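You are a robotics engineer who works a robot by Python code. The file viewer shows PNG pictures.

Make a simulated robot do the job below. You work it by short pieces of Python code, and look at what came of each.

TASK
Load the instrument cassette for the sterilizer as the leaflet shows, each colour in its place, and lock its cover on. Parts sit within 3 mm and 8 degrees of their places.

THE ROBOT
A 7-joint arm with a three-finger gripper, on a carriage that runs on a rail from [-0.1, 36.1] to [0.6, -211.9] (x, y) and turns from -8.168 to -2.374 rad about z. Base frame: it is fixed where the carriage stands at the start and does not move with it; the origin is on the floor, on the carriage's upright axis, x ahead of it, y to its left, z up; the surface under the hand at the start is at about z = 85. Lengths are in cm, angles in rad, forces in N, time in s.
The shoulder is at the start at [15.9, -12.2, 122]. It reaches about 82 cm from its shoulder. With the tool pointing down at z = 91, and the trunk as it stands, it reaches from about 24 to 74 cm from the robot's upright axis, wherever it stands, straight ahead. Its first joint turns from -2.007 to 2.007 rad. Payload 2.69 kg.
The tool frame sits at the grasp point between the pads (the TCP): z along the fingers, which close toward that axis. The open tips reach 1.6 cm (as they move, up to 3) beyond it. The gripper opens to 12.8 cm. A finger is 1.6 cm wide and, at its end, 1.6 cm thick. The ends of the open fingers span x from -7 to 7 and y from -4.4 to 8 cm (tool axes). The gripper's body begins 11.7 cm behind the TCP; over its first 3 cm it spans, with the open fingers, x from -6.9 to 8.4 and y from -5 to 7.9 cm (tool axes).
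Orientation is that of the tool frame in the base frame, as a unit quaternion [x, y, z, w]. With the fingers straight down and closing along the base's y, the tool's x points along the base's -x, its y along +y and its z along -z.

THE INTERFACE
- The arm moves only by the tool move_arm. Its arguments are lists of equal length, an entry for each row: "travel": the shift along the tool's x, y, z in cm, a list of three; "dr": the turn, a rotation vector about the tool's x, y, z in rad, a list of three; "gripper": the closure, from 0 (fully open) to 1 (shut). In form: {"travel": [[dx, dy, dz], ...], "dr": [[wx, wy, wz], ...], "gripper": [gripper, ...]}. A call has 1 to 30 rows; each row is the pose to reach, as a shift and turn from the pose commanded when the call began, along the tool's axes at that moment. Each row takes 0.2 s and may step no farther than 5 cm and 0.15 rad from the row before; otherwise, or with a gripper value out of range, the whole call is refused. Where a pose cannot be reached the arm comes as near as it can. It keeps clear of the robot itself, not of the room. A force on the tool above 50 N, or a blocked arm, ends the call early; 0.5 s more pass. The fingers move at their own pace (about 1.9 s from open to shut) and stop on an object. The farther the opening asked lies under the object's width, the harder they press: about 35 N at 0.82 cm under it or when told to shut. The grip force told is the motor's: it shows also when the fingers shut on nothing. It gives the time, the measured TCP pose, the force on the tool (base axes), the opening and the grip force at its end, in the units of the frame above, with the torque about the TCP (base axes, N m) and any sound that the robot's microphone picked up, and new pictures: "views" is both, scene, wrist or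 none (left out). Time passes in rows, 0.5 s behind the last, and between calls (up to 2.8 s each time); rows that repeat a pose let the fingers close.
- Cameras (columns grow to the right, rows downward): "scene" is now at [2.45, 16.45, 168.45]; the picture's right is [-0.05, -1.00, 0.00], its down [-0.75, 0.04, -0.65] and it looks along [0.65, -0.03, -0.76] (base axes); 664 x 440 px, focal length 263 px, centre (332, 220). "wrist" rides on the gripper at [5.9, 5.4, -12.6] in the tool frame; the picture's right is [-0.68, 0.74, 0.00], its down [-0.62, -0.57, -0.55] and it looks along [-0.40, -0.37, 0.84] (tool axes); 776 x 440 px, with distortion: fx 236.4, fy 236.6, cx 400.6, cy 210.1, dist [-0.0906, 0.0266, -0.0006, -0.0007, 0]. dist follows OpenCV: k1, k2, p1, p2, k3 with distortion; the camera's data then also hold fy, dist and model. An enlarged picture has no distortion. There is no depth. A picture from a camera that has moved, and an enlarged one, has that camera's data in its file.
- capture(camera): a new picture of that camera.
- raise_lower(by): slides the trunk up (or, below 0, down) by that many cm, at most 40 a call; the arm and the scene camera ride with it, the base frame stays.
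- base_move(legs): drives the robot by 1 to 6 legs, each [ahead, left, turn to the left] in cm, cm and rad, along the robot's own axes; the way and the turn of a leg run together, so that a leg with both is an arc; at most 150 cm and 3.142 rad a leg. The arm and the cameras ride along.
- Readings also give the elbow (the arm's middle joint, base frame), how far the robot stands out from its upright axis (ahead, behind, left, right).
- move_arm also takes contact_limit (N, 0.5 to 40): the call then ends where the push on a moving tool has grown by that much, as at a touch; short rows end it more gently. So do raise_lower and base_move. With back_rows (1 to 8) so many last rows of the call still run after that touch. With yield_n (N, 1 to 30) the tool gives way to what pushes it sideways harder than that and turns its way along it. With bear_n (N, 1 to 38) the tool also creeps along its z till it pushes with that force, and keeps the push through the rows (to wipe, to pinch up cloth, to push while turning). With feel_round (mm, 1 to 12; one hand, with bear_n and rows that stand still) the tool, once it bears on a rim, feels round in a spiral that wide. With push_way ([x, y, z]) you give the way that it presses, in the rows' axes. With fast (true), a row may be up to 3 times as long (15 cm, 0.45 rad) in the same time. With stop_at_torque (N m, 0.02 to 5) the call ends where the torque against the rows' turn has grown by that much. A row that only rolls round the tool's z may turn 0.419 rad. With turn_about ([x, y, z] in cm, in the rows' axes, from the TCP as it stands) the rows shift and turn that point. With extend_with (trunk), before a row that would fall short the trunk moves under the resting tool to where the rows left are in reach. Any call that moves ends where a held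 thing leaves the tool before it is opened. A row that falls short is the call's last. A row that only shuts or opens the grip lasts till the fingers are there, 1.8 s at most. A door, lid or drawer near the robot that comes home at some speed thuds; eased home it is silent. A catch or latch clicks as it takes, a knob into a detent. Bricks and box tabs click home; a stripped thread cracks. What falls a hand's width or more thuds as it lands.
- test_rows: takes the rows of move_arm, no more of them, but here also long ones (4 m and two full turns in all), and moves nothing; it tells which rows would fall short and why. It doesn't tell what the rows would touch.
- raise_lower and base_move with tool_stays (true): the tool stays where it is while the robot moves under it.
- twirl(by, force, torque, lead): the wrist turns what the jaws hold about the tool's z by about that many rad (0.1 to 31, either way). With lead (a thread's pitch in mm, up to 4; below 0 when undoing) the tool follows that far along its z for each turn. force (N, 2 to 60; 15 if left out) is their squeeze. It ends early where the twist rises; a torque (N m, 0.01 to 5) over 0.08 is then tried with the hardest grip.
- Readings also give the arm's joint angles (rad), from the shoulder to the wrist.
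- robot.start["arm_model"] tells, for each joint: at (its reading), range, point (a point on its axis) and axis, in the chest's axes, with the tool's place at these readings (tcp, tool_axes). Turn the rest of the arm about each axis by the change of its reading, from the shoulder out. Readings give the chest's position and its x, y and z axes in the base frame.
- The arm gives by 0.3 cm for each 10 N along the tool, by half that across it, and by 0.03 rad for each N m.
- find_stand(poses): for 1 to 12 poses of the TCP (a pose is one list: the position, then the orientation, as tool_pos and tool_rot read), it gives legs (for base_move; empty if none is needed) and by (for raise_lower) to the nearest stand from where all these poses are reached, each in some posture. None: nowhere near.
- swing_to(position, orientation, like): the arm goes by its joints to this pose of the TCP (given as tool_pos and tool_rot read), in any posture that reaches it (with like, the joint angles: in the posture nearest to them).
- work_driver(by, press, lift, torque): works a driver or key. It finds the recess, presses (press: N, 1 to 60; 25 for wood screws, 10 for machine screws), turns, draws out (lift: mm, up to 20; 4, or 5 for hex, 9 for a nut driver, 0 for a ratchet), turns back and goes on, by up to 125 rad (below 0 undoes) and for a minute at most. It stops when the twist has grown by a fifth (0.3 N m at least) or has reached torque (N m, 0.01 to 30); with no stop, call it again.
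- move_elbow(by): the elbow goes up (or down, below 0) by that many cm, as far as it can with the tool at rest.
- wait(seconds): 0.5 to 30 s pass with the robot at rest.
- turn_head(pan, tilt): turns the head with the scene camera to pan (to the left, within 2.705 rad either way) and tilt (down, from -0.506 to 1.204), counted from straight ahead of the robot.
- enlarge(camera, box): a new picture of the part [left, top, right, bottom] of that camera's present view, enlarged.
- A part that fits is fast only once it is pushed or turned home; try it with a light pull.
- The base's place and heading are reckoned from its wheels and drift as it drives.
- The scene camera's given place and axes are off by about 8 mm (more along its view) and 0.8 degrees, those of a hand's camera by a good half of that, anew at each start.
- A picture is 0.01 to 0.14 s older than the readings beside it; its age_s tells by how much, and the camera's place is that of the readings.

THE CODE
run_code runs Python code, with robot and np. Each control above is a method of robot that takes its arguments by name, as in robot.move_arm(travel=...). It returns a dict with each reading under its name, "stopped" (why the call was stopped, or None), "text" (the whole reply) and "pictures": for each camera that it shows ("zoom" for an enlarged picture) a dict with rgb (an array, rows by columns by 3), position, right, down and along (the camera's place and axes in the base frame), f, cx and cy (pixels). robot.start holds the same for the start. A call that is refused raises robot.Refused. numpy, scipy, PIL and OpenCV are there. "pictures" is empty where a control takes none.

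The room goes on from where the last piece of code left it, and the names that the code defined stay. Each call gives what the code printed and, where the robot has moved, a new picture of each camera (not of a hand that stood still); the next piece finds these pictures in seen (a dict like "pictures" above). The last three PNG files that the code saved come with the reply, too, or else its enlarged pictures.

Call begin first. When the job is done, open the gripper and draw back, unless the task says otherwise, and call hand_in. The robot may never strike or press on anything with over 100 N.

Request:
begin()

```text
The code runs in /workdir/runs/start0.
time_s: 0.0
tool_pos: [48.55, -25.2, 124.44]
tool_rot: [0.0, 1.0, 0.0, 0.001]
force: [-0.5, 0.5, -0.9]
ft_torque: [-0.02, 0.01, 0.0]
gripper_width: 12.78
finger_force: 0.1
joint angles: [0.888, -0.51, 0.295, 1.337, -0.574, 1.826, -0.953]
elbow: [26.73, -16.44, 150.47]
trunk travel left (down, up): [-85.7, 13.3]
robot x, y, heading: [-0.32, 0.45, 0.002]
stands out: [56.6, 21.8, 57.2, 232.9]
chest position: [-0.06, -0.04, 123.83]
chest axes: [[1.0, 0.0, 0.0], [0.0, 1.0, 0.0], [0.0, 0.0, 1.0]]
head pan, tilt: [-0.051, 0.857]
at 0 s; pictures: scene, wrist
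```

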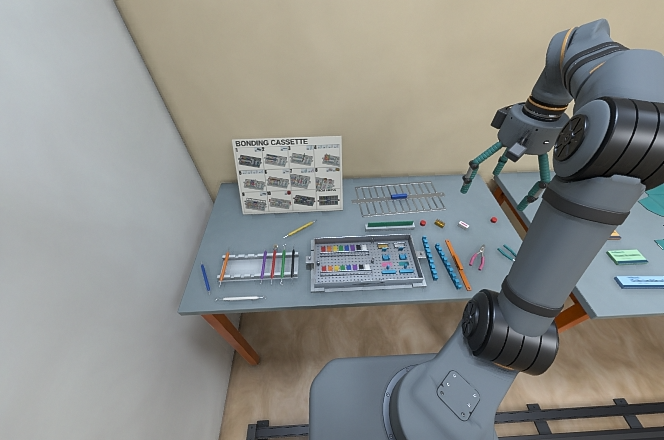

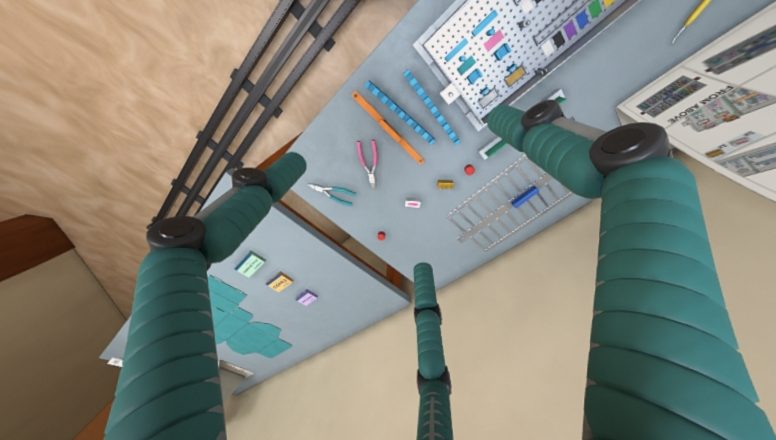

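```python
from PIL import Image
import cv2
def save(p,name,scale=1):
    im=Image.fromarray(np.asarray(p['rgb']).astype(np.uint8))
    if scale!=1: im=im.resize((int(im.width*scale),int(im.height*scale)),Image.LANCZOS)
    im.save(name)
r=robot.enlarge(camera='scene',box=[228,130,350,218]); save(r['pictures']['zoom'],'a.png')
print(r['text'], r['pictures']['zoom']['rgb'].shape)
r=robot.enlarge(camera='scene',box=[300,215,440,305]); save(r['pictures']['zoom'],'b.png')
r=robot.enlarge(camera='scene',box=[185,210,325,310]); save(r['pictures']['zoom'],'c.png')
print(robot.start['arm_model'])
print({k:v for k,v in robot.start.items() if k not in('pictures','arm_model')})
```

```text
5.00 times; it has an f, cx and cy of its own (440, 664, 3)
{'at': [0.88925, -0.50981, 0.29496, 1.33657, -0.57334, 1.82544, -0.95312], 'range': [[-1.95477, 1.95477], [-2.35619, 2.35619], [-0.31416, 2.70526], [0.03491, 2.56563], [-2.86234, 2.86234], [-2.86234, 2.86234], [-3.00197, 3.00197]], 'point': [[6.0, 0.0, -10.0], [15.89, -12.19, -2.0], [15.89, -12.19, 0.0], [26.77, -16.53, 26.46], [33.88, -19.37, 29.51], [48.57, -25.23, 28.55], [48.58, -25.22, 21.55]], 'axis': [[0.0, 0.0, -1.0], [0.0, 0.0, -1.0], [0.3705, 0.9289, 0.0], [0.3705, 0.9289, 0.0], [0.9271, -0.3698, -0.0606], [0.7068, 0.5013, -0.4992], [0.001, 0.0006, -1.0]], 'slides': [False, False, False, False, False, False, False], 'tcp': [48.6, -25.21, 0.55], 'tool_axes': [[-1.0, 0.0007, -0.001], [0.0007, 1.0, 0.0006], [0.001, 0.0006, -1.0]]}
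{'stopped': None, 'text': 'time_s: 0.0\ntool_pos: [48.55, -25.2, 124.44]\ntool_rot: [0.0, 1.0, 0.0, 0.001]\nforce: [-0.5, 0.5, -0.9]\nft_torque: [-0.02, 0.01, 0.0]\ngripper_width: 12.78\nfinger_force: 0.1\njoint angles: [0.888, -0.51, 0.295, 1.337, -0.574, 1.826, -0.953]\nelbow: [26.73, -16.44, 150.47]\ntrunk travel left (down, up): [-85.7, 13.3]\nrobot x, y, heading: [-0.32, 0.45, 0.002]\nstands out: [56.6, 21.8, 57.2, 232.9]\nchest position: [-0.06, -0.04, 123.83]\nchest axes: [[1.0, 0.0, 0.0], [0.0, 1.0, 0.0], [0.0, 0.0, 1.0]]\nhead pan, tilt: [-0.051, 0.857]', 'time_s': 0.0, 'tool_pos': [48.55, -25.2, 124.44], 'tool_rot': [0.0, 1.0, 0.0, 0.001], 'force': [-0.5, 0.5, -0.9], 'ft_torque': [-0.02, 0.01, 0.0], 'gripper_width': 12.78, 'finger_force': 0.1, 'joint angles': [0.888, -0.51, 0.295, 1.337, -0.574, 1.826, -0.953], 'elbow': [26.73, -16.44, 150.47], 'trunk travel left (down, up)': [-85.7, 13.3], 'robot x, y, heading': [-0.32, 0.45, 0.002], 'stands out': [56.6, 21.8, 57.2, 232.9], 'chest position': [-0.06, -0.04, 123.83], 'chest axes': [[1.0, 0.0, 0.0], [0.0, 1.0, 0.0], [0.0, 0.0, 1.0]], 'head pan, tilt': [-0.051, 0.857]}
at 0 s; pictures: a.png, b.png, c.png
```

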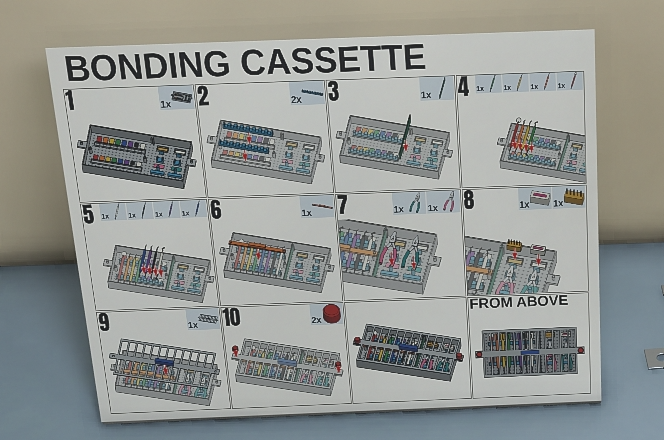

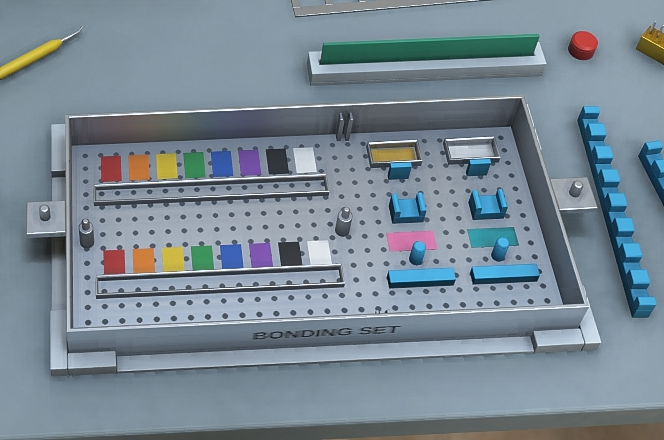

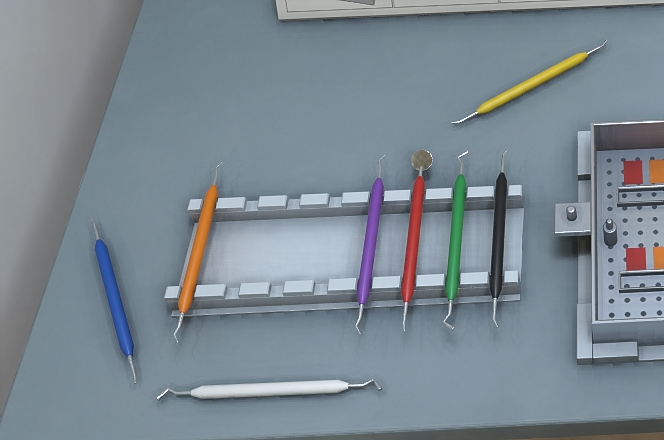

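```python
r=robot.enlarge(camera='scene',box=[400,210,530,300]); save(r['pictures']['zoom'],'a.png',1.5)
r=robot.enlarge(camera='scene',box=[340,165,470,250]); save(r['pictures']['zoom'],'b.png',1.5)
print({k:v for k,v in r['pictures']['zoom'].items() if k!='rgb'})
print({k:v for k,v in robot.start['pictures']['wrist'].items() if k!='rgb'})
```

```text
{'position': array([  2.45,  16.45, 168.45]), 'right': array([-0.0509, -0.9987,  0.    ]), 'down': array([-0.7547,  0.0384, -0.6549]), 'along': array([ 0.654 , -0.0333, -0.7557]), 'f': 1344.0, 'cx': -40.9, 'cy': 283.8, 'age_s': 0.098}
{'position': array([ 42.83, -19.61, 137.27]), 'right': array([0.6776, 0.7354, 0.0019]), 'down': array([ 0.6142, -0.5673,  0.5485]), 'along': array([ 0.4045, -0.3706, -0.8361]), 'f': 236.4, 'cx': 400.6, 'cy': 210.1, 'fy': 236.6, 'dist': array([-0.0906,  0.0266, -0.0006, -0.0007,  0.    ]), 'model': 'radial', 'age_s': 0.1}
at 0 s; pictures: a.png, b.png
```

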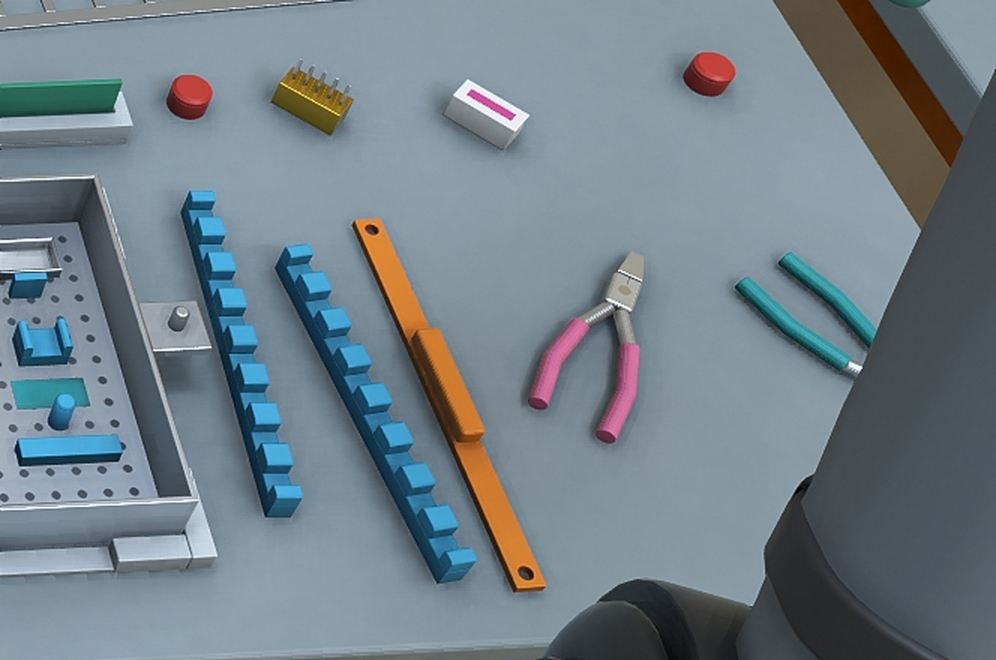

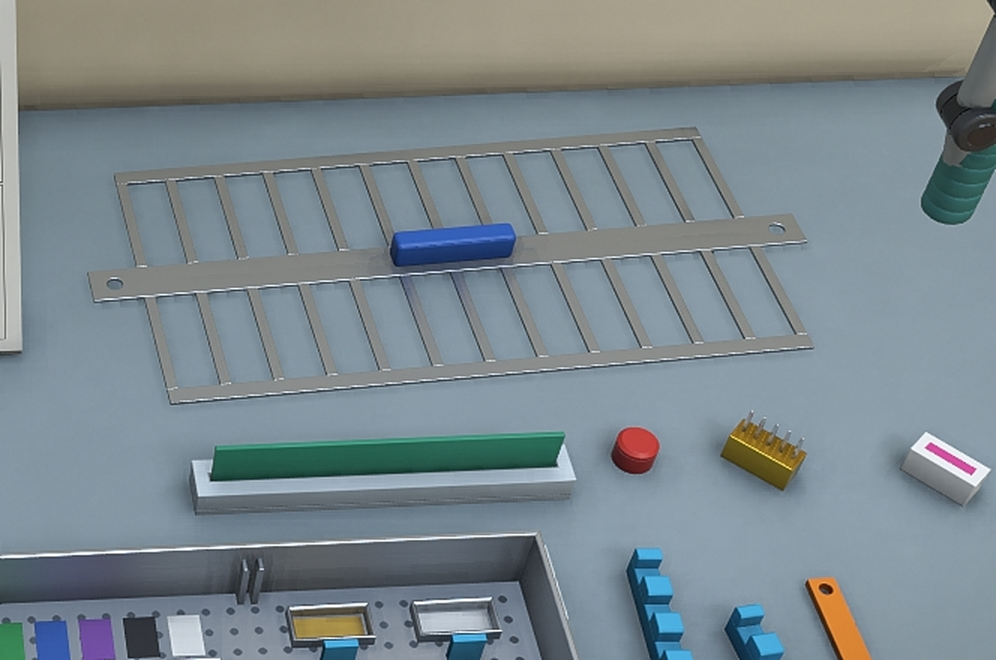

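```python
from scipy.spatial.transform import Rotation as Rot
np.set_printoptions(precision=3,suppress=True,linewidth=150)
S={'pos':np.array(robot.start['tool_pos']),'R':Rot.from_quat(robot.start['tool_rot']).as_matrix(),'g':0.0,'last':robot.start}
def upd(r):
    if 'tool_pos' in r:
        S['pos']=np.array(r['tool_pos']);S['R']=Rot.from_quat(r['tool_rot']).as_matrix();S['last']=r
    return r
def brief(r):
    print('t',r['time_s'],'pos',r['tool_pos'],'yaw/tilt',np.round(yawtilt(),1),'F',r['force'],'T',r['ft_torque'],'w',r['gripper_width'],'ff',r['finger_force'],'stop',r['stopped'])
    for l in r['text'].split('\n'):
        k=l.split(':')[0]
        if k not in ('time_s','tool_pos','tool_rot','force','ft_torque','gripper_width','finger_force','joint angles','elbow','trunk travel left (down, up)','robot x, y, heading','stands out','chest position','chest axes','head pan, tilt'): print('   >',l)
R0=np.diag([-1.,1,-1])
def Rz(d): return Rot.from_euler('z',d,degrees=True).as_matrix()
def Rd(yaw): return Rz(yaw)@R0
def yawtilt():
    R=S['R']; y=R[:,1]
    return np.degrees(np.arctan2(-y[0],y[1])), np.degrees(np.arccos(np.clip(-R[2,2],-1,1)))
def rows(pos,R=None,step=4.0,astep=0.13,minn=1):
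    p0,Ra=S['pos'],S['R']
    if R is None:R=Ra
    d=Ra.T@(np.array(pos,float)-p0); w=Rot.from_matrix(Ra.T@R).as_rotvec()
    n=int(max(minn,np.ceil(np.linalg.norm(d)/step),np.ceil(np.linalg.norm(w)/astep)))
    return [list(d*(i+1)/n) for i in range(n)],[list(w*(i+1)/n) for i in range(n)]
def test(pos,R):
    t,w=rows(pos,R,step=8,astep=0.3)
    r=robot.test_rows(travel=t,dr=w,gripper=[S['g']]*len(t)); print(r['text'])
def ray(p,uv):
    uv=np.array(uv,float).reshape(-1,2)
    if 'dist' in p and p.get('dist') is not None:
        K=np.array([[p['f'],0,p['cx']],[0,p.get('fy',p['f']),p['cy']],[0,0,1]])
        n=cv2.undistortPointsIter(uv.reshape(-1,1,2),K,np.array(p['dist']),None,None,(3,100,1e-9)).reshape(-1,2)
    else: n=(uv-[p['cx'],p['cy']])/p['f']
    return n[:,:1]*p['right']+n[:,1:]*p['down']+p['along']
def onz(p,uv,z):
    d=ray(p,uv); t=(z-p['position'][2])/d[:,2]
    return p['position']+d*t[:,None]
sc=robot.start['pictures']['scene']
print(onz(sc,[(243,214),(343,209),(180,313),(221,182),(367,262),(205,277),(398,197),(493,220),(510,255)],85))
def lookR(along,up=(0,0,1)):
    # tool rotation so that wrist cam looks along 'along' with picture-up ~ up
    a=np.array(along,float);a/=np.linalg.norm(a); r=np.cross(a,up);r/=np.linalg.norm(r); d=np.cross(a,r)
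    return np.c_[r,d,a]@Ctool.T
w=robot.start['pictures']['wrist']
Ctool=S['R'].T@np.c_[w['right'],w['down'],w['along']]; ctool=S['R'].T@(w['position']-S['pos'])
print(Ctool,ctool)
Rl=lookR([0.8,0.1,-0.6]); print(Rl)
cam=np.array([52,26,122.]); pl=cam-Rl@ctool; print(pl)
test(pl,Rl)
```

```text
[[ 80.004  50.658  85.   ]
 [ 80.756   7.666  85.   ]
 [ 37.669  63.556  85.   ]
 [101.472  64.732  85.   ]
 [ 53.549   0.926  85.   ]
 [ 50.337  58.947  85.   ]
 [ 86.946 -17.863  85.   ]
 [ 71.23  -54.714  85.   ]
 [ 53.854 -53.241  85.   ]]
[[-0.678 -0.615 -0.403]
 [ 0.735 -0.567 -0.371]
 [-0.001 -0.547  0.837]] [  5.694   5.59  -12.841]
[[-0.04   0.132  0.99 ]
 [ 0.678 -0.725  0.124]
 [ 0.734  0.676 -0.061]]
[ 64.207  27.787 113.261]
every row is in reach
at 0 s; pictures: scene, wrist
```

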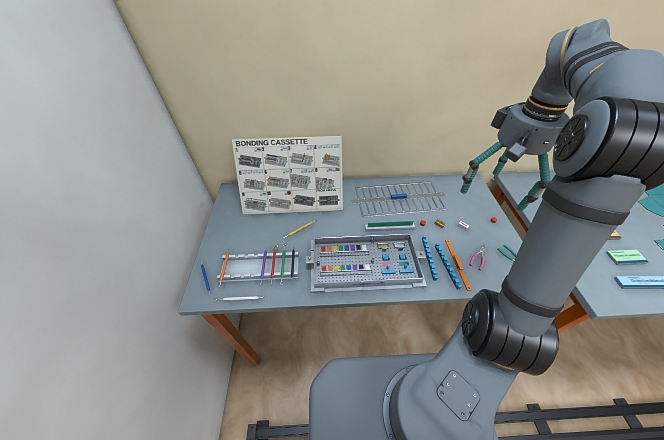

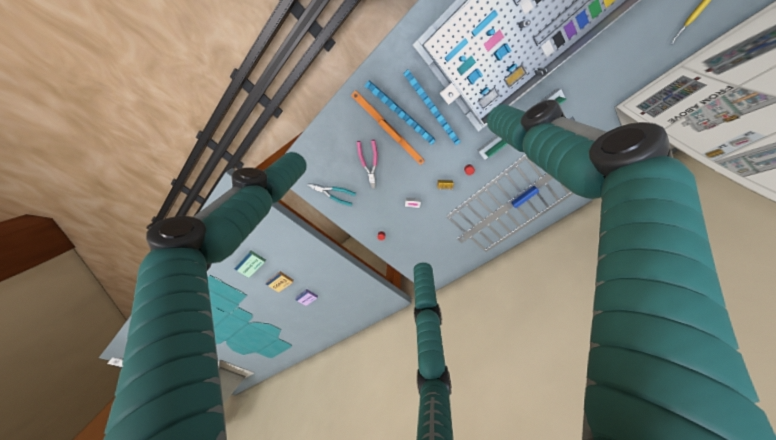

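```python
def go(pos=None,R=None,g=None,step=4.0,astep=0.13,minn=1,hold=0,quiet=False,**kw):
    if pos is None: pos=S['pos']
    if g is not None: S['g']=g
    t,w=rows(pos,R,step,astep,minn)
    t=t+[t[-1]]*hold; w=w+[w[-1]]*hold
    if len(t)>30:
        Rt=S['R'] if R is None else R
        r=upd(robot.move_arm(travel=t[:28],dr=w[:28],gripper=[S['g']]*28,**{k:v for k,v in kw.items() if k!='views'}))
        if r['stopped']: brief(r); return r
        return go(pos,Rt,None,step,astep,1,hold,quiet,**kw)
    r=upd(robot.move_arm(travel=t,dr=w,gripper=[S['g']]*len(t),**kw))
    if not quiet or r['stopped']: brief(r)
    return r
def Ry(d): return Rot.from_euler('y',d,degrees=True).as_matrix()
def Rx(d): return Rot.from_euler('x',d,degrees=True).as_matrix()
Rl=Ry(-35)@Rd(42.5)
print(Rl@Ctool[:,2])
test([62,25,115],Rl)
r=go([50,0,124],Rd(20))
r=go([62,25,115],Rl)
print(r['text'])
```

```text
[ 0.928 -0.001 -0.372]
every row is in reach
t 1.9 pos [50.15, 0.19, 124.01] yaw/tilt [20.   0.3] F [0.1, 0.4, -0.6] T [-0.01, -0.02, 0.0] w 12.78 ff 0.0 stop None
   > joints allow a turn about the tool's z of: [3.84, -2.269]
t 4.2 pos [62.23, 24.62, 115.26] yaw/tilt [36.7 35.2] F [-0.1, 0.3, -0.4] T [0.0, -0.01, 0.02] w 12.78 ff 0.1 stop None
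   > joints allow a turn about the tool's z of: [3.316, -3.316]
time_s: 4.2
tool_pos: [62.23, 24.62, 115.26]
tool_rot: [-0.344, 0.889, -0.107, 0.283]
force: [-0.1, 0.3, -0.4]
ft_torque: [0.0, -0.01, 0.02]
gripper_width: 12.78
finger_force: 0.1
joint angles: [0.225, -1.075, 0.463, 1.691, -0.946, 0.801, 0.41]
elbow: [31.93, 8.4, 148.09]
joints allow a turn about the tool's z of: [3.316, -3.316]
trunk travel left (down, up): [-85.7, 13.3]
robot x, y, heading: [-0.32, 0.44, 0.002]
stands out: [69.5, 21.8, 57.2, 232.9]
chest position: [-0.06, -0.06, 124.01]
chest axes: [[1.0, 0.0, 0.0], [0.0, 1.0, 0.0002], [0.0, -0.0002, 1.0]]
head pan, tilt: [-0.051, 0.857]
at 4 s; pictures: scene, wrist
```

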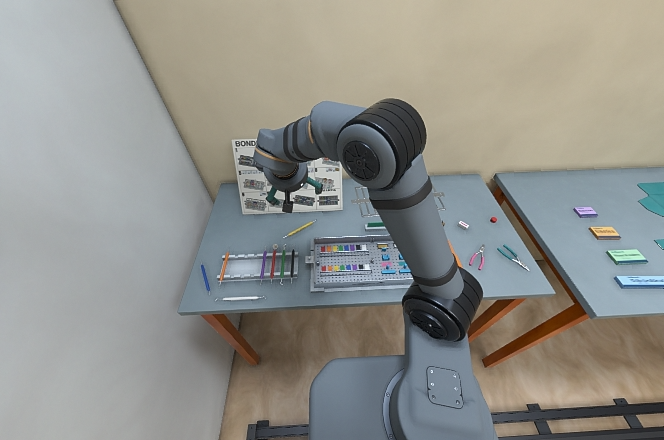

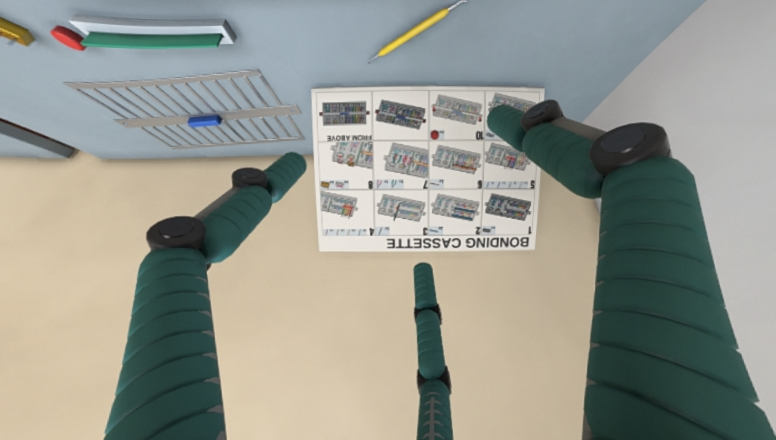

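```python
r=go([69,29,110],Rl,views='wrist')
def zoom(cam,box,name=None,rot=False,scale=1):
    p=robot.enlarge(camera=cam,box=[float(b) for b in box])['pictures']['zoom']
    if name:
        im=Image.fromarray(np.asarray(p['rgb']).astype(np.uint8))
        if rot: im=im.rotate(180)
        if scale!=1: im=im.resize((int(im.width*scale),int(im.height*scale)),Image.LANCZOS)
        im.save(name)
    return p
save(r['pictures']['wrist'],'a.png')
```

```text
t 5.5 pos [68.62, 29.18, 110.05] yaw/tilt [37.  34.8] F [0.4, 0.5, 0.8] T [0.01, 0.0, -0.03] w 12.78 ff 0.1 stop None
   > joints allow a turn about the tool's z of: [3.316, -3.316]
at 5 s; pictures: scene, wrist, a.png
```

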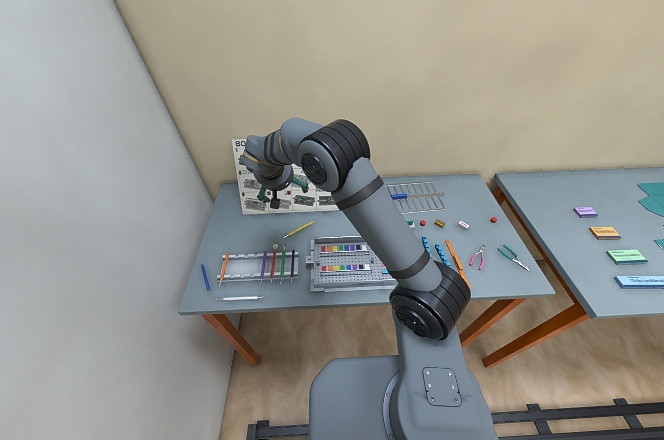

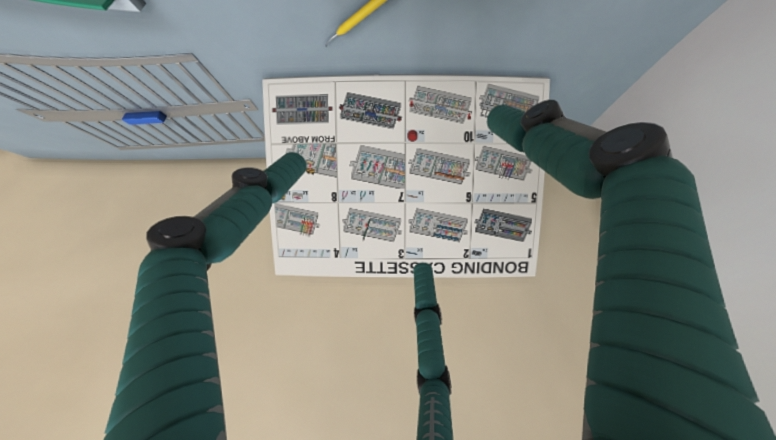

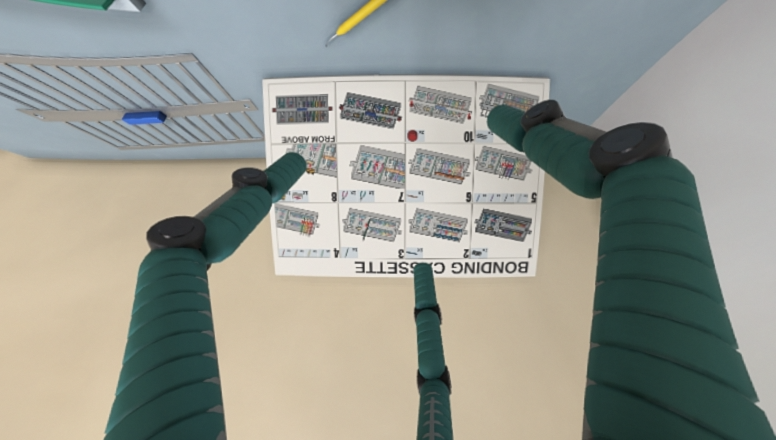

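```python
zoom('wrist',[403,192,538,266],'a.png',True,1.6)
zoom('wrist',[272,192,407,266],'b.png',True,1.6)
zoom('wrist',[403,136,538,210],'c.png',True,1.6)
```

```text
at 5 s; pictures: a.png, b.png, c.png
```

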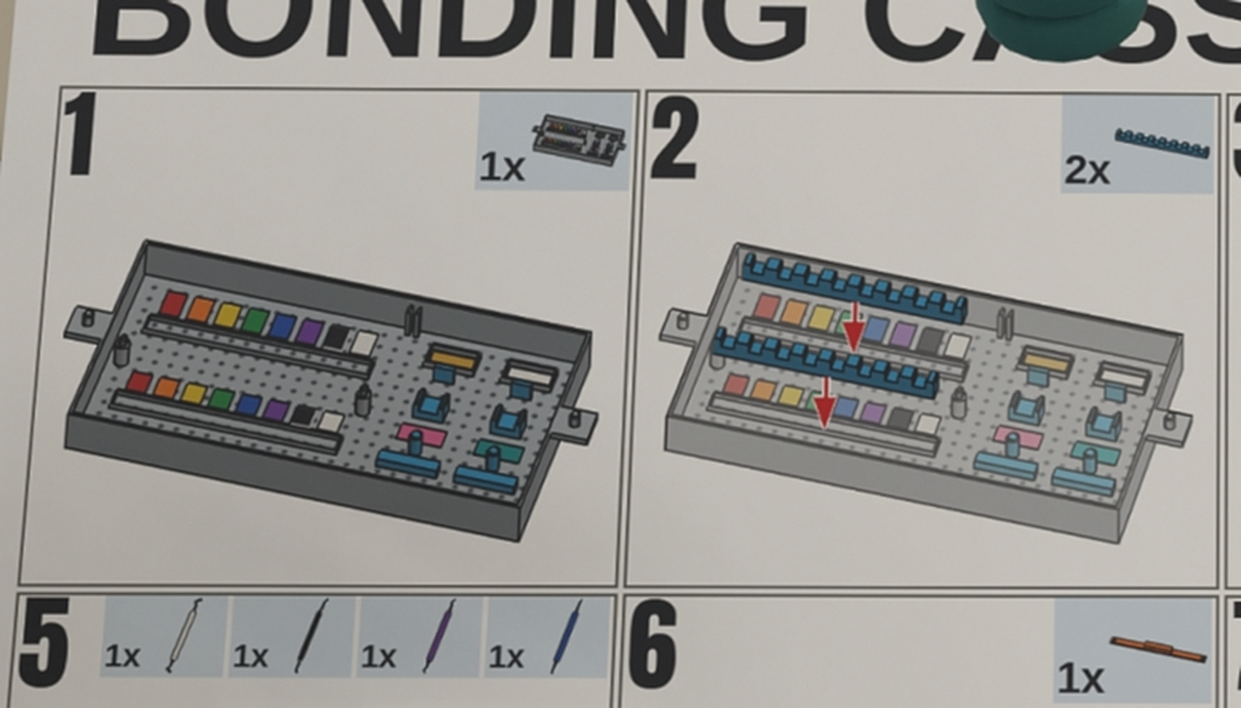

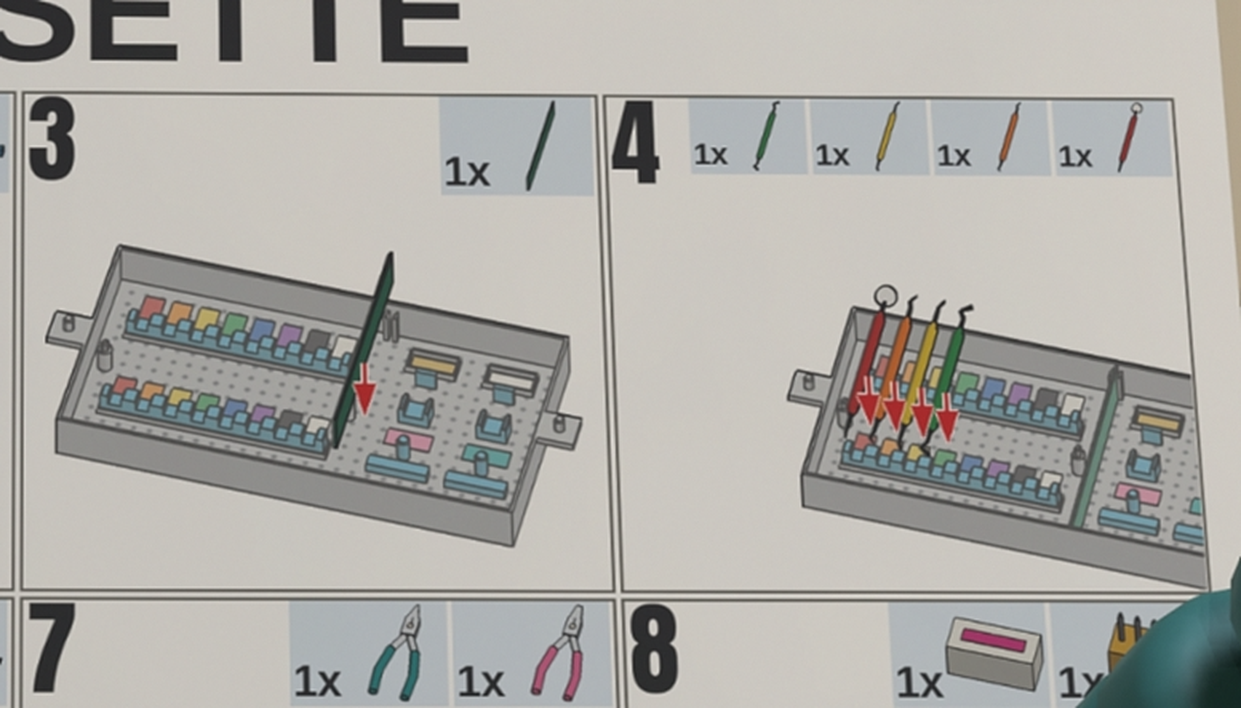

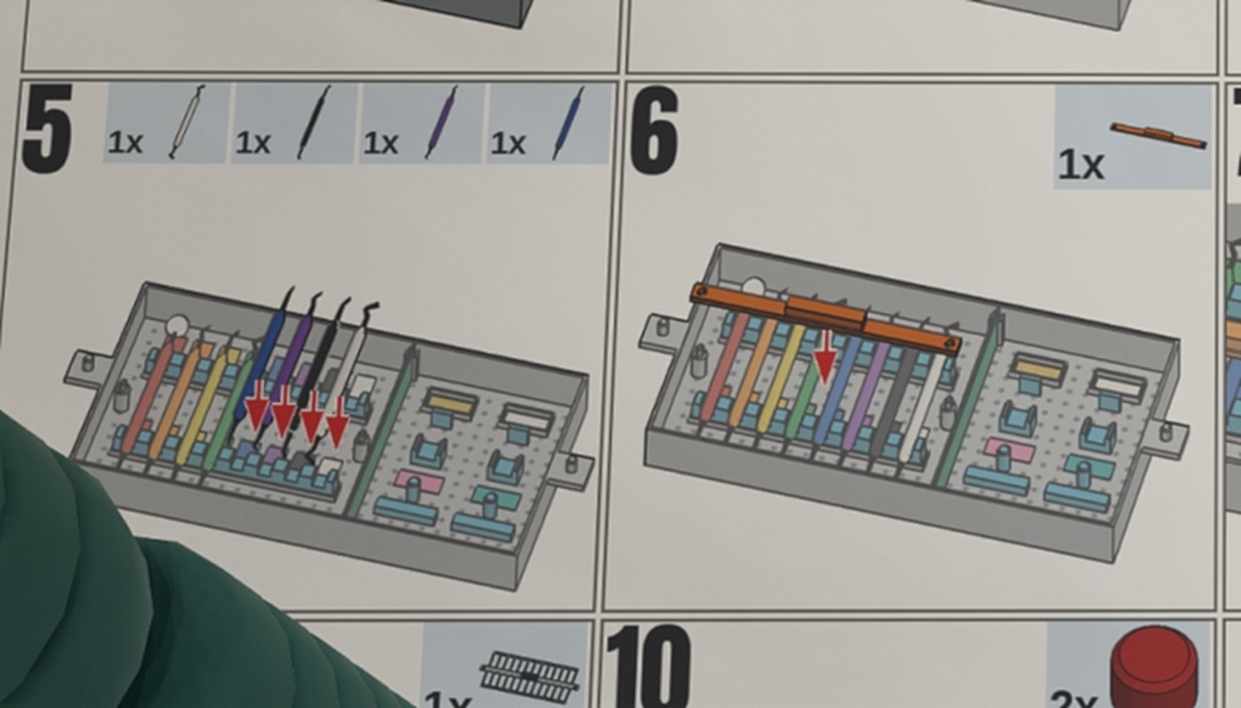

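```python
zoom('wrist',[272,136,407,210],'a.png',True,1.6)
zoom('wrist',[403,76,538,150],'b.png',True,1.6)
zoom('wrist',[268,76,403,150],'c.png',True,1.6)
```

```text
at 5 s; pictures: a.png, b.png, c.png
```

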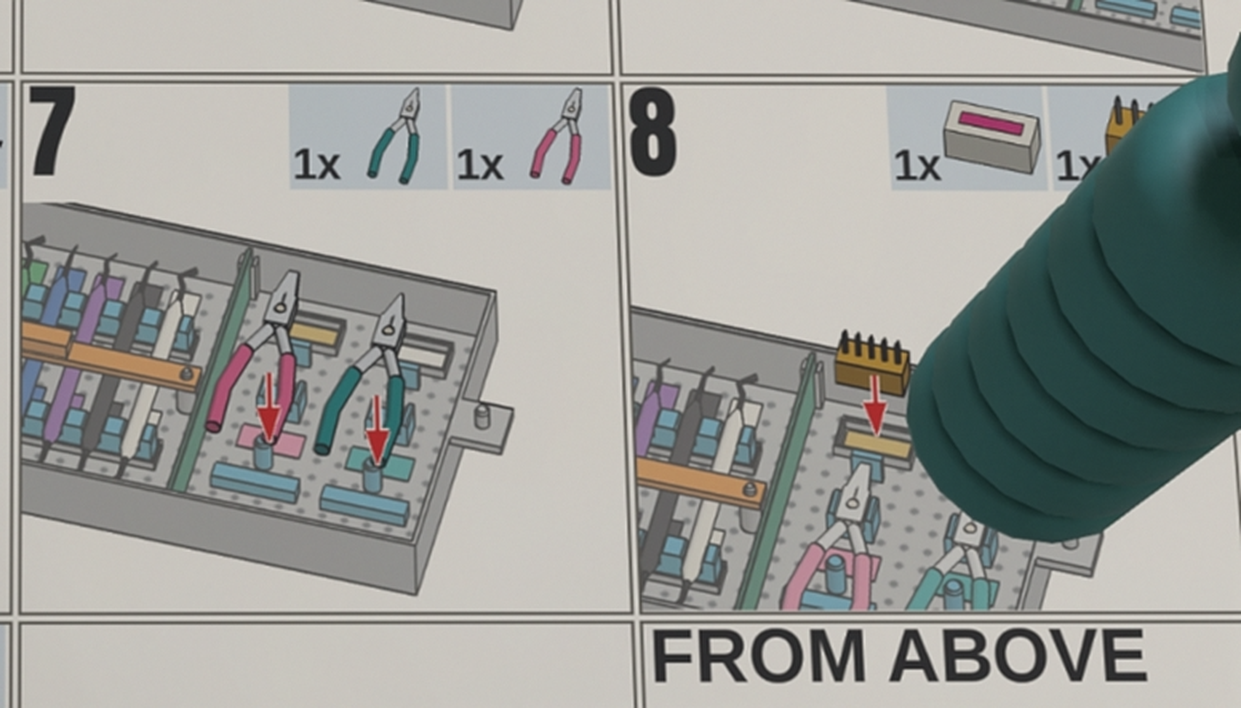

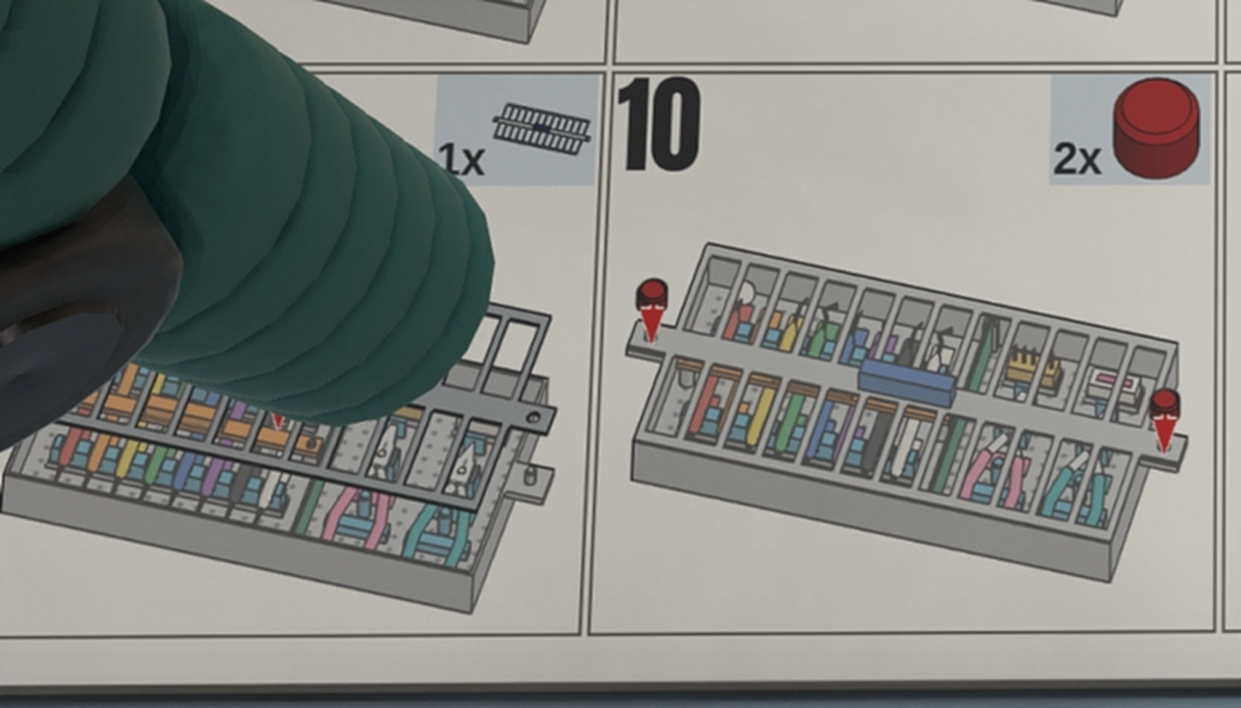

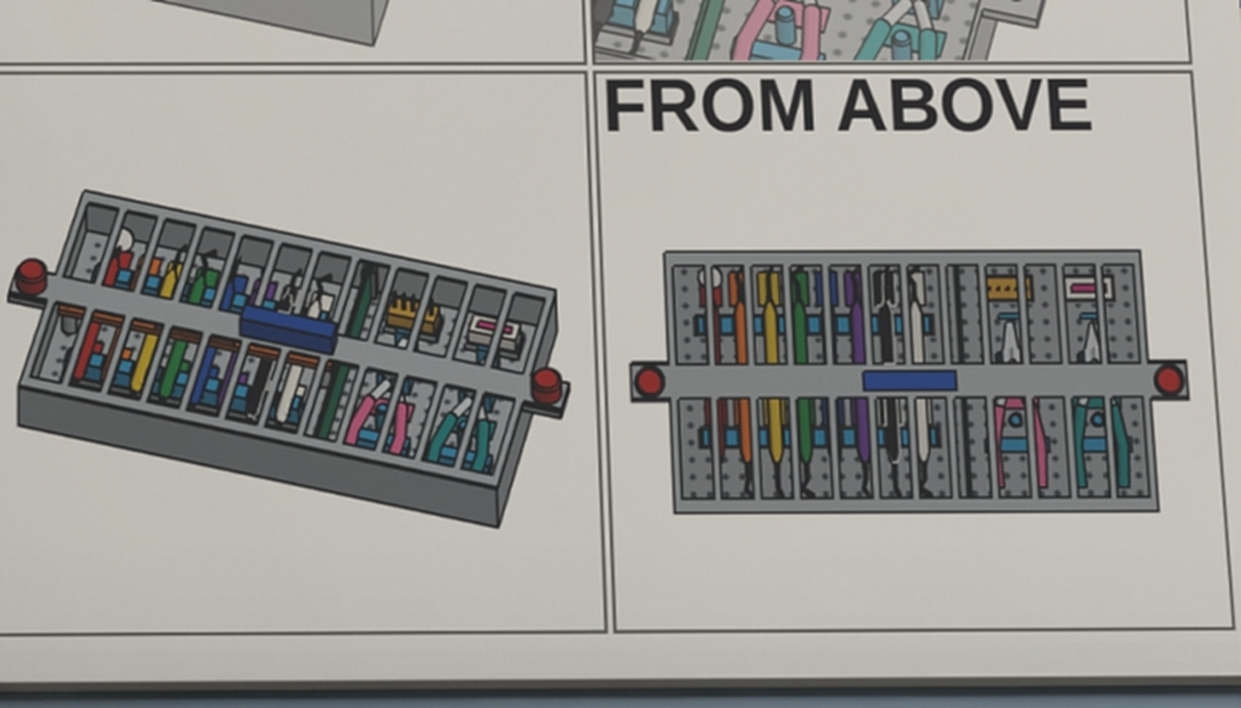

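```python
def tri(obs):
    A=np.zeros((3,3));b=np.zeros(3);L=[]
    for p,uv in obs:
        d=ray(p,uv)[0];d=d/np.linalg.norm(d);M=np.eye(3)-np.outer(d,d);A+=M;b+=M@p['position'];L.append((M,p['position']))
    x=np.linalg.solve(A,b);return x,np.array([np.linalg.norm(M@(x-c)) for M,c in L])
wp=robot.capture(camera='wrist')['pictures']['wrist']
for a,b in [((243,214),(549,79)),((343,209),(263,78)),((233,139),(536,277)),((342,136),(275,276))]:
    print(tri([(sc,a),(wp,b)]))
print(S['R'].T@(wp['position']-S['pos']), S['R'].T@np.c_[wp['right'],wp['down'],wp['along']])
```

```text
(array([76.004, 48.883, 88.944]), array([0.26, 0.26]))
(array([79.862,  7.866, 84.836]), array([0.781, 0.781]))
(array([ 93.262,  50.366, 112.403]), array([0.763, 0.763]))
(array([ 95.143,   7.833, 111.773]), array([0.071, 0.071]))
[  5.844   5.371 -12.654] [[-0.676 -0.616 -0.405]
 [ 0.737 -0.565 -0.37 ]
 [-0.001 -0.549  0.836]]
at 5 s; pictures: none, as the robot has not moved
```

```python
def proj(p,X):
    X=np.array(X,float).reshape(-1,3)-p['position']
    c=np.c_[X@p['right'],X@p['down'],X@p['along']]
    if p.get('dist') is not None:
        K=np.array([[p['f'],0,p['cx']],[0,p.get('fy',p['f']),p['cy']],[0,0,1]])
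        return cv2.projectPoints(c,np.zeros(3),np.zeros(3),K,np.array(p['dist']))[0].reshape(-1,2)
    return c[:,:2]/c[:,2:]*p['f']+[p['cx'],p['cy']]
def zat(p,X,name,hw=65,rot=True,scale=1.6,cam='wrist'):
    u,v=proj(p,X)[0]; H,W=p['rgb'].shape[:2]; hh=hw*H/W
    u=np.clip(u,hw,W-hw);v=np.clip(v,hh,H-hh)
    return zoom(cam,[u-hw,v-hh,u+hw,v+hh],name,rot,scale)
def leaf(y,f): return [80+15*f,y,85+27*f]
r=go([76,16,107],Rl,views='wrist'); wp=r['pictures']['wrist']
zat(wp,leaf(14,0.72),'a.png',75)
zat(wp,leaf(14,0.45),'b.png',85)
zat(wp,leaf(14,0.16),'c.png',85)
```

```text
t 6.7 pos [75.9, 16.12, 106.76] yaw/tilt [37.  34.7] F [0.1, 0.5, 0.4] T [0.01, -0.03, 0.02] w 12.78 ff 0.0 stop None
   > joints allow a turn about the tool's z of: [3.491, -3.142]
at 7 s; pictures: scene, wrist, a.png, b.png, c.png
```

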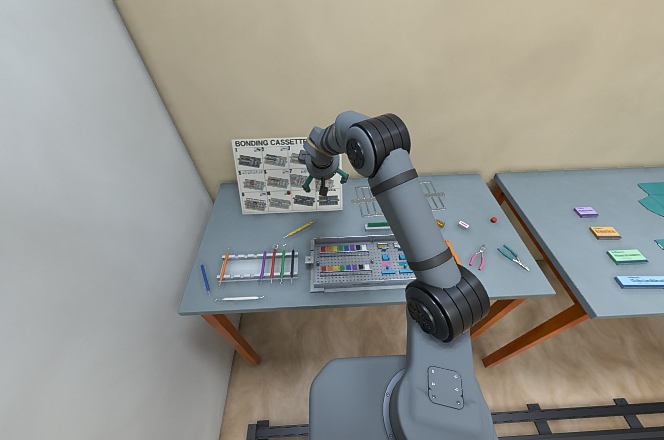

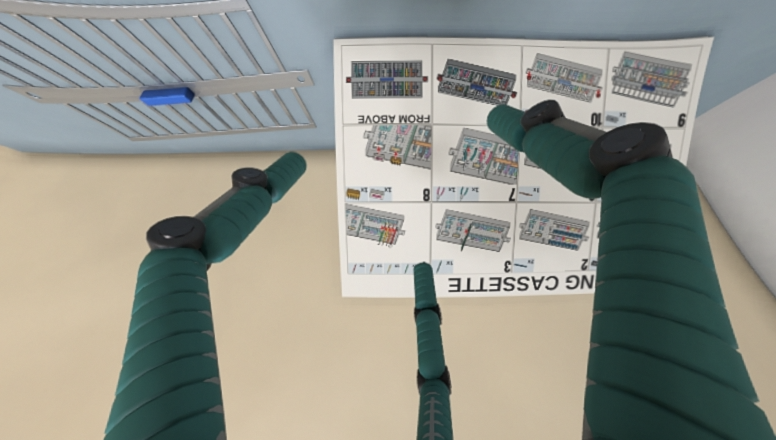

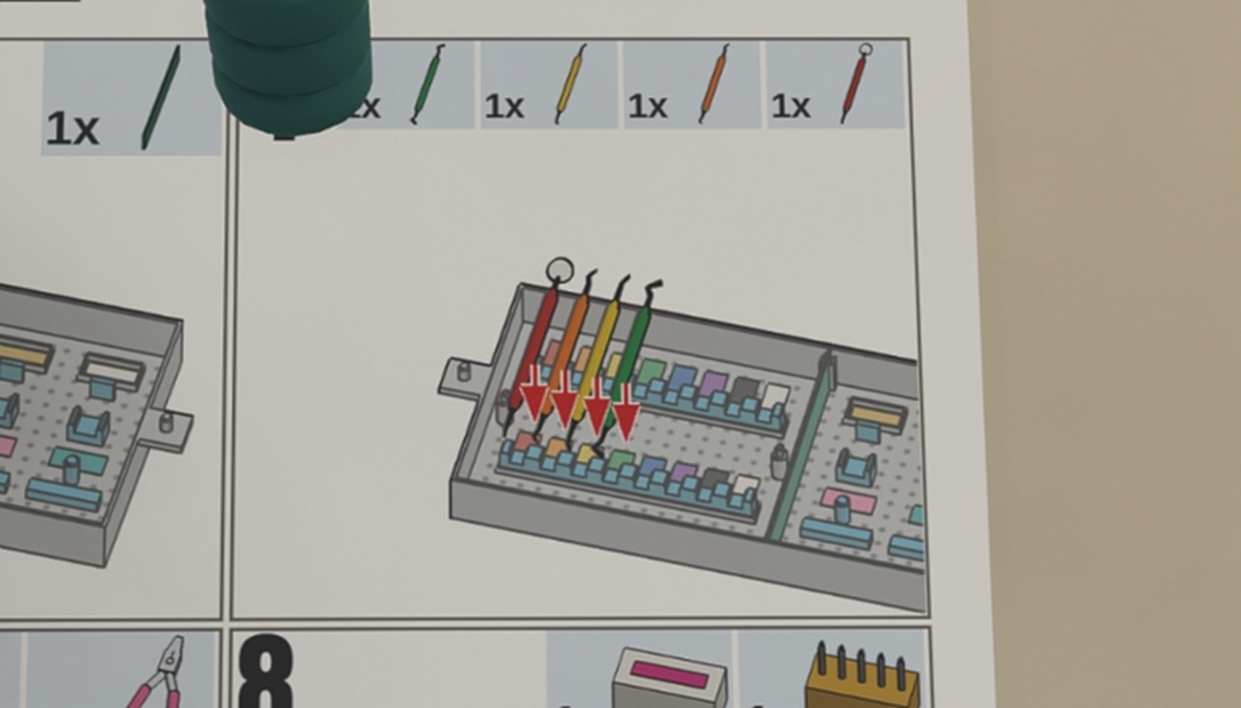

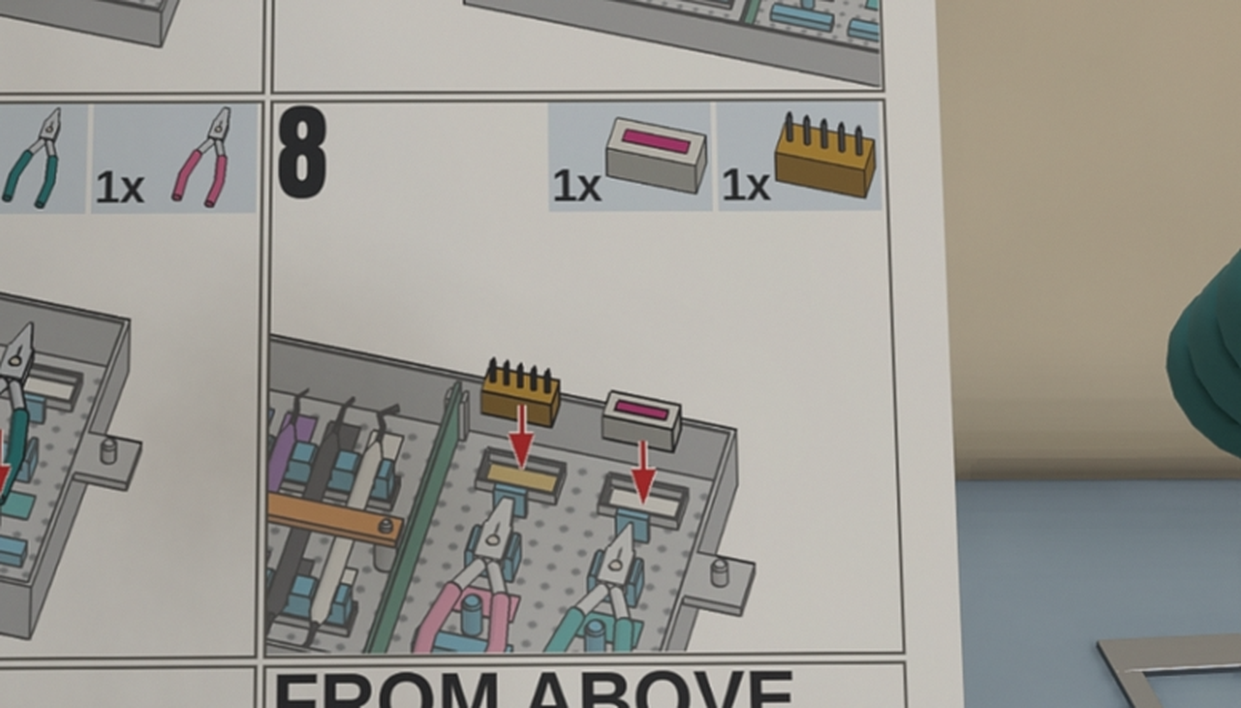

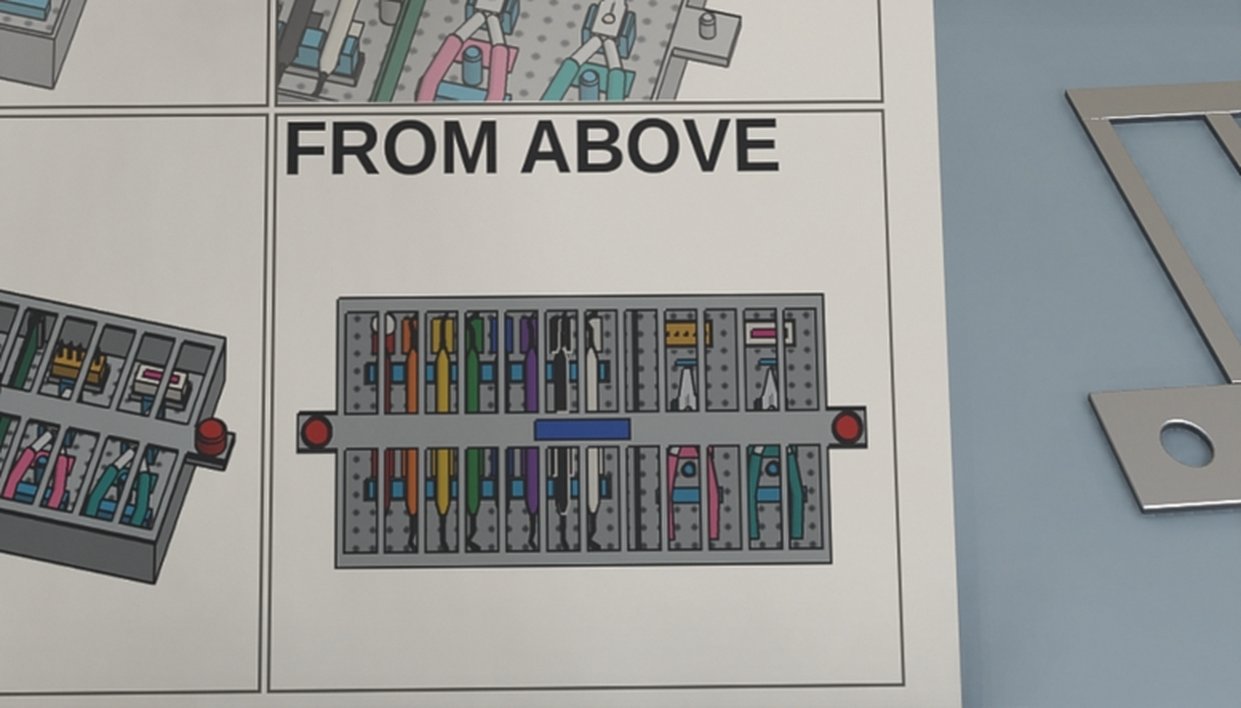

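```python
LOG=[]
def camtool(p):
    Rc=np.c_[p['right'],p['down'],p['along']]; R=Rc@Ctool0.T
    return p['position']-R@ctool0,R
Ctool0=np.array([[-0.676,-0.616,-0.405],[0.737,-0.565,-0.37],[-0.001,-0.549,0.836]]);u,_,vt=np.linalg.svd(Ctool0);Ctool0=u@vt
ctool0=np.array([5.9,5.4,-12.6])
r=go([66,10,112],Ry(-15)@Rd(42.5))
r=go([55,2,102],Ry(12)@Rd(42.5),views='wrist'); wp=r['pictures']['wrist']
print(r['text'])
print(camtool(wp),S['R'])
for i in range(3):
    r=robot.wait(seconds=0.5); print(r['tool_pos'],r['tool_rot'],r['joint angles'],r['chest position'],r['robot x, y, heading'], robot.capture(camera='wrist')['pictures']['wrist']['position'])
```

```text
t 8.2 pos [66.05, 10.17, 112.08] yaw/tilt [41.3 15.3] F [0.2, -0.9, 0.8] T [0.0, -0.01, 0.01] w 12.78 ff 0.1 stop None
   > joints allow a turn about the tool's z of: [3.665, -2.443]
t 9.7 pos [55.05, 1.6, 102.01] yaw/tilt [41.9 12. ] F [-0.4, -0.2, 0.3] T [-0.03, 0.03, 0.0] w 12.78 ff 0.1 stop None
   > joints allow a turn about the tool's z of: [4.014, -2.094]
time_s: 9.7
tool_pos: [55.05, 1.6, 102.01]
tool_rot: [-0.361, 0.927, 0.039, -0.097]
force: [-0.4, -0.2, 0.3]
ft_torque: [-0.03, 0.03, 0.0]
gripper_width: 12.78
finger_force: 0.1
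joint angles: [0.386, -0.572, 0.733, 1.597, -0.281, 1.196, -0.915]
elbow: [42.12, -1.78, 143.01]
joints allow a turn about the tool's z of: [4.014, -2.094]
trunk travel left (down, up): [-85.7, 13.3]
robot x, y, heading: [-0.32, 0.45, 0.002]
stands out: [66.1, 21.8, 57.2, 232.9]
chest position: [-0.1, -0.02, 124.02]
chest axes: [[1.0, 0.0, 0.0004], [0.0, 1.0, -0.0001], [-0.0004, 0.0001, 1.0]]
head pan, tilt: [-0.051, 0.857]
(array([ 55.213,   1.816, 102.135]), array([[-0.721, -0.661, -0.209],
       [-0.676,  0.737,  0.001],
       [ 0.153,  0.142, -0.978]])) [[-0.721 -0.661 -0.208]
 [-0.676  0.736  0.002]
 [ 0.152  0.142 -0.978]]
[55.09, 1.62, 101.99] [-0.361, 0.927, 0.039, -0.098] [0.384, -0.571, 0.733, 1.597, -0.283, 1.197, -0.913] [-0.07, -0.02, 124.01] [-0.32, 0.45, 0.002] [ 50.08   1.83 116.11]
[55.08, 1.61, 101.99] [-0.361, 0.927, 0.039, -0.097] [0.384, -0.572, 0.733, 1.597, -0.283, 1.196, -0.913] [-0.06, -0.03, 124.01] [-0.32, 0.45, 0.002] [ 50.06   1.82 116.11]
[55.08, 1.61, 101.99] [-0.361, 0.927, 0.039, -0.098] [0.384, -0.572, 0.733, 1.597, -0.283, 1.197, -0.913] [-0.06, -0.03, 124.01] [-0.32, 0.45, 0.002] [ 50.07   1.81 116.11]
at 11 s; pictures: scene, wrist
```

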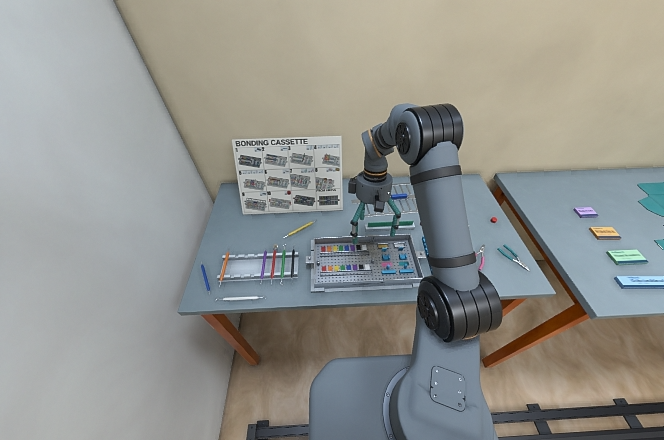

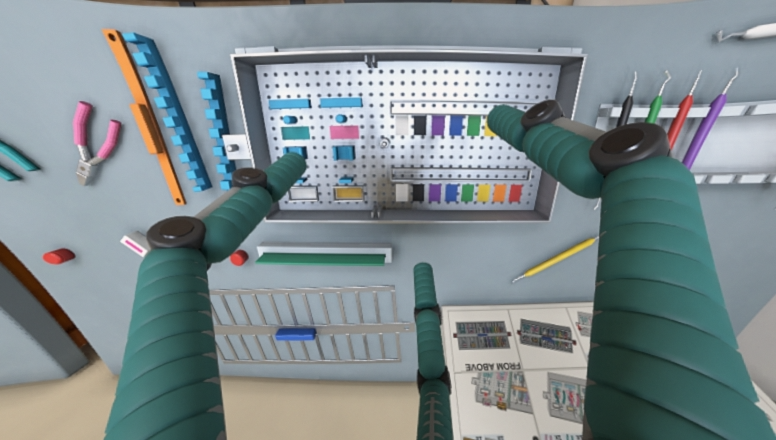

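```python
z1=zoom('wrist',[215,30,595,245],'a.png',True,2)
z2=zoom('wrist',[215,40,415,235],'b.png',True,2)
print({k:v for k,v in z1.items() if k!='rgb'},z1['rgb'].shape,z2['rgb'].shape)
```

```text
{'position': array([ 50.07,   1.81, 116.11]), 'right': array([-0.   ,  1.   ,  0.001]), 'down': array([ 0.932, -0.   ,  0.361]), 'along': array([ 0.361,  0.001, -0.932]), 'f': 446.9, 'cx': 377.6, 'cy': 370.0, 'age_s': 0.106} (443, 776, 3) (443, 776, 3)
at 11 s; pictures: a.png, b.png
```

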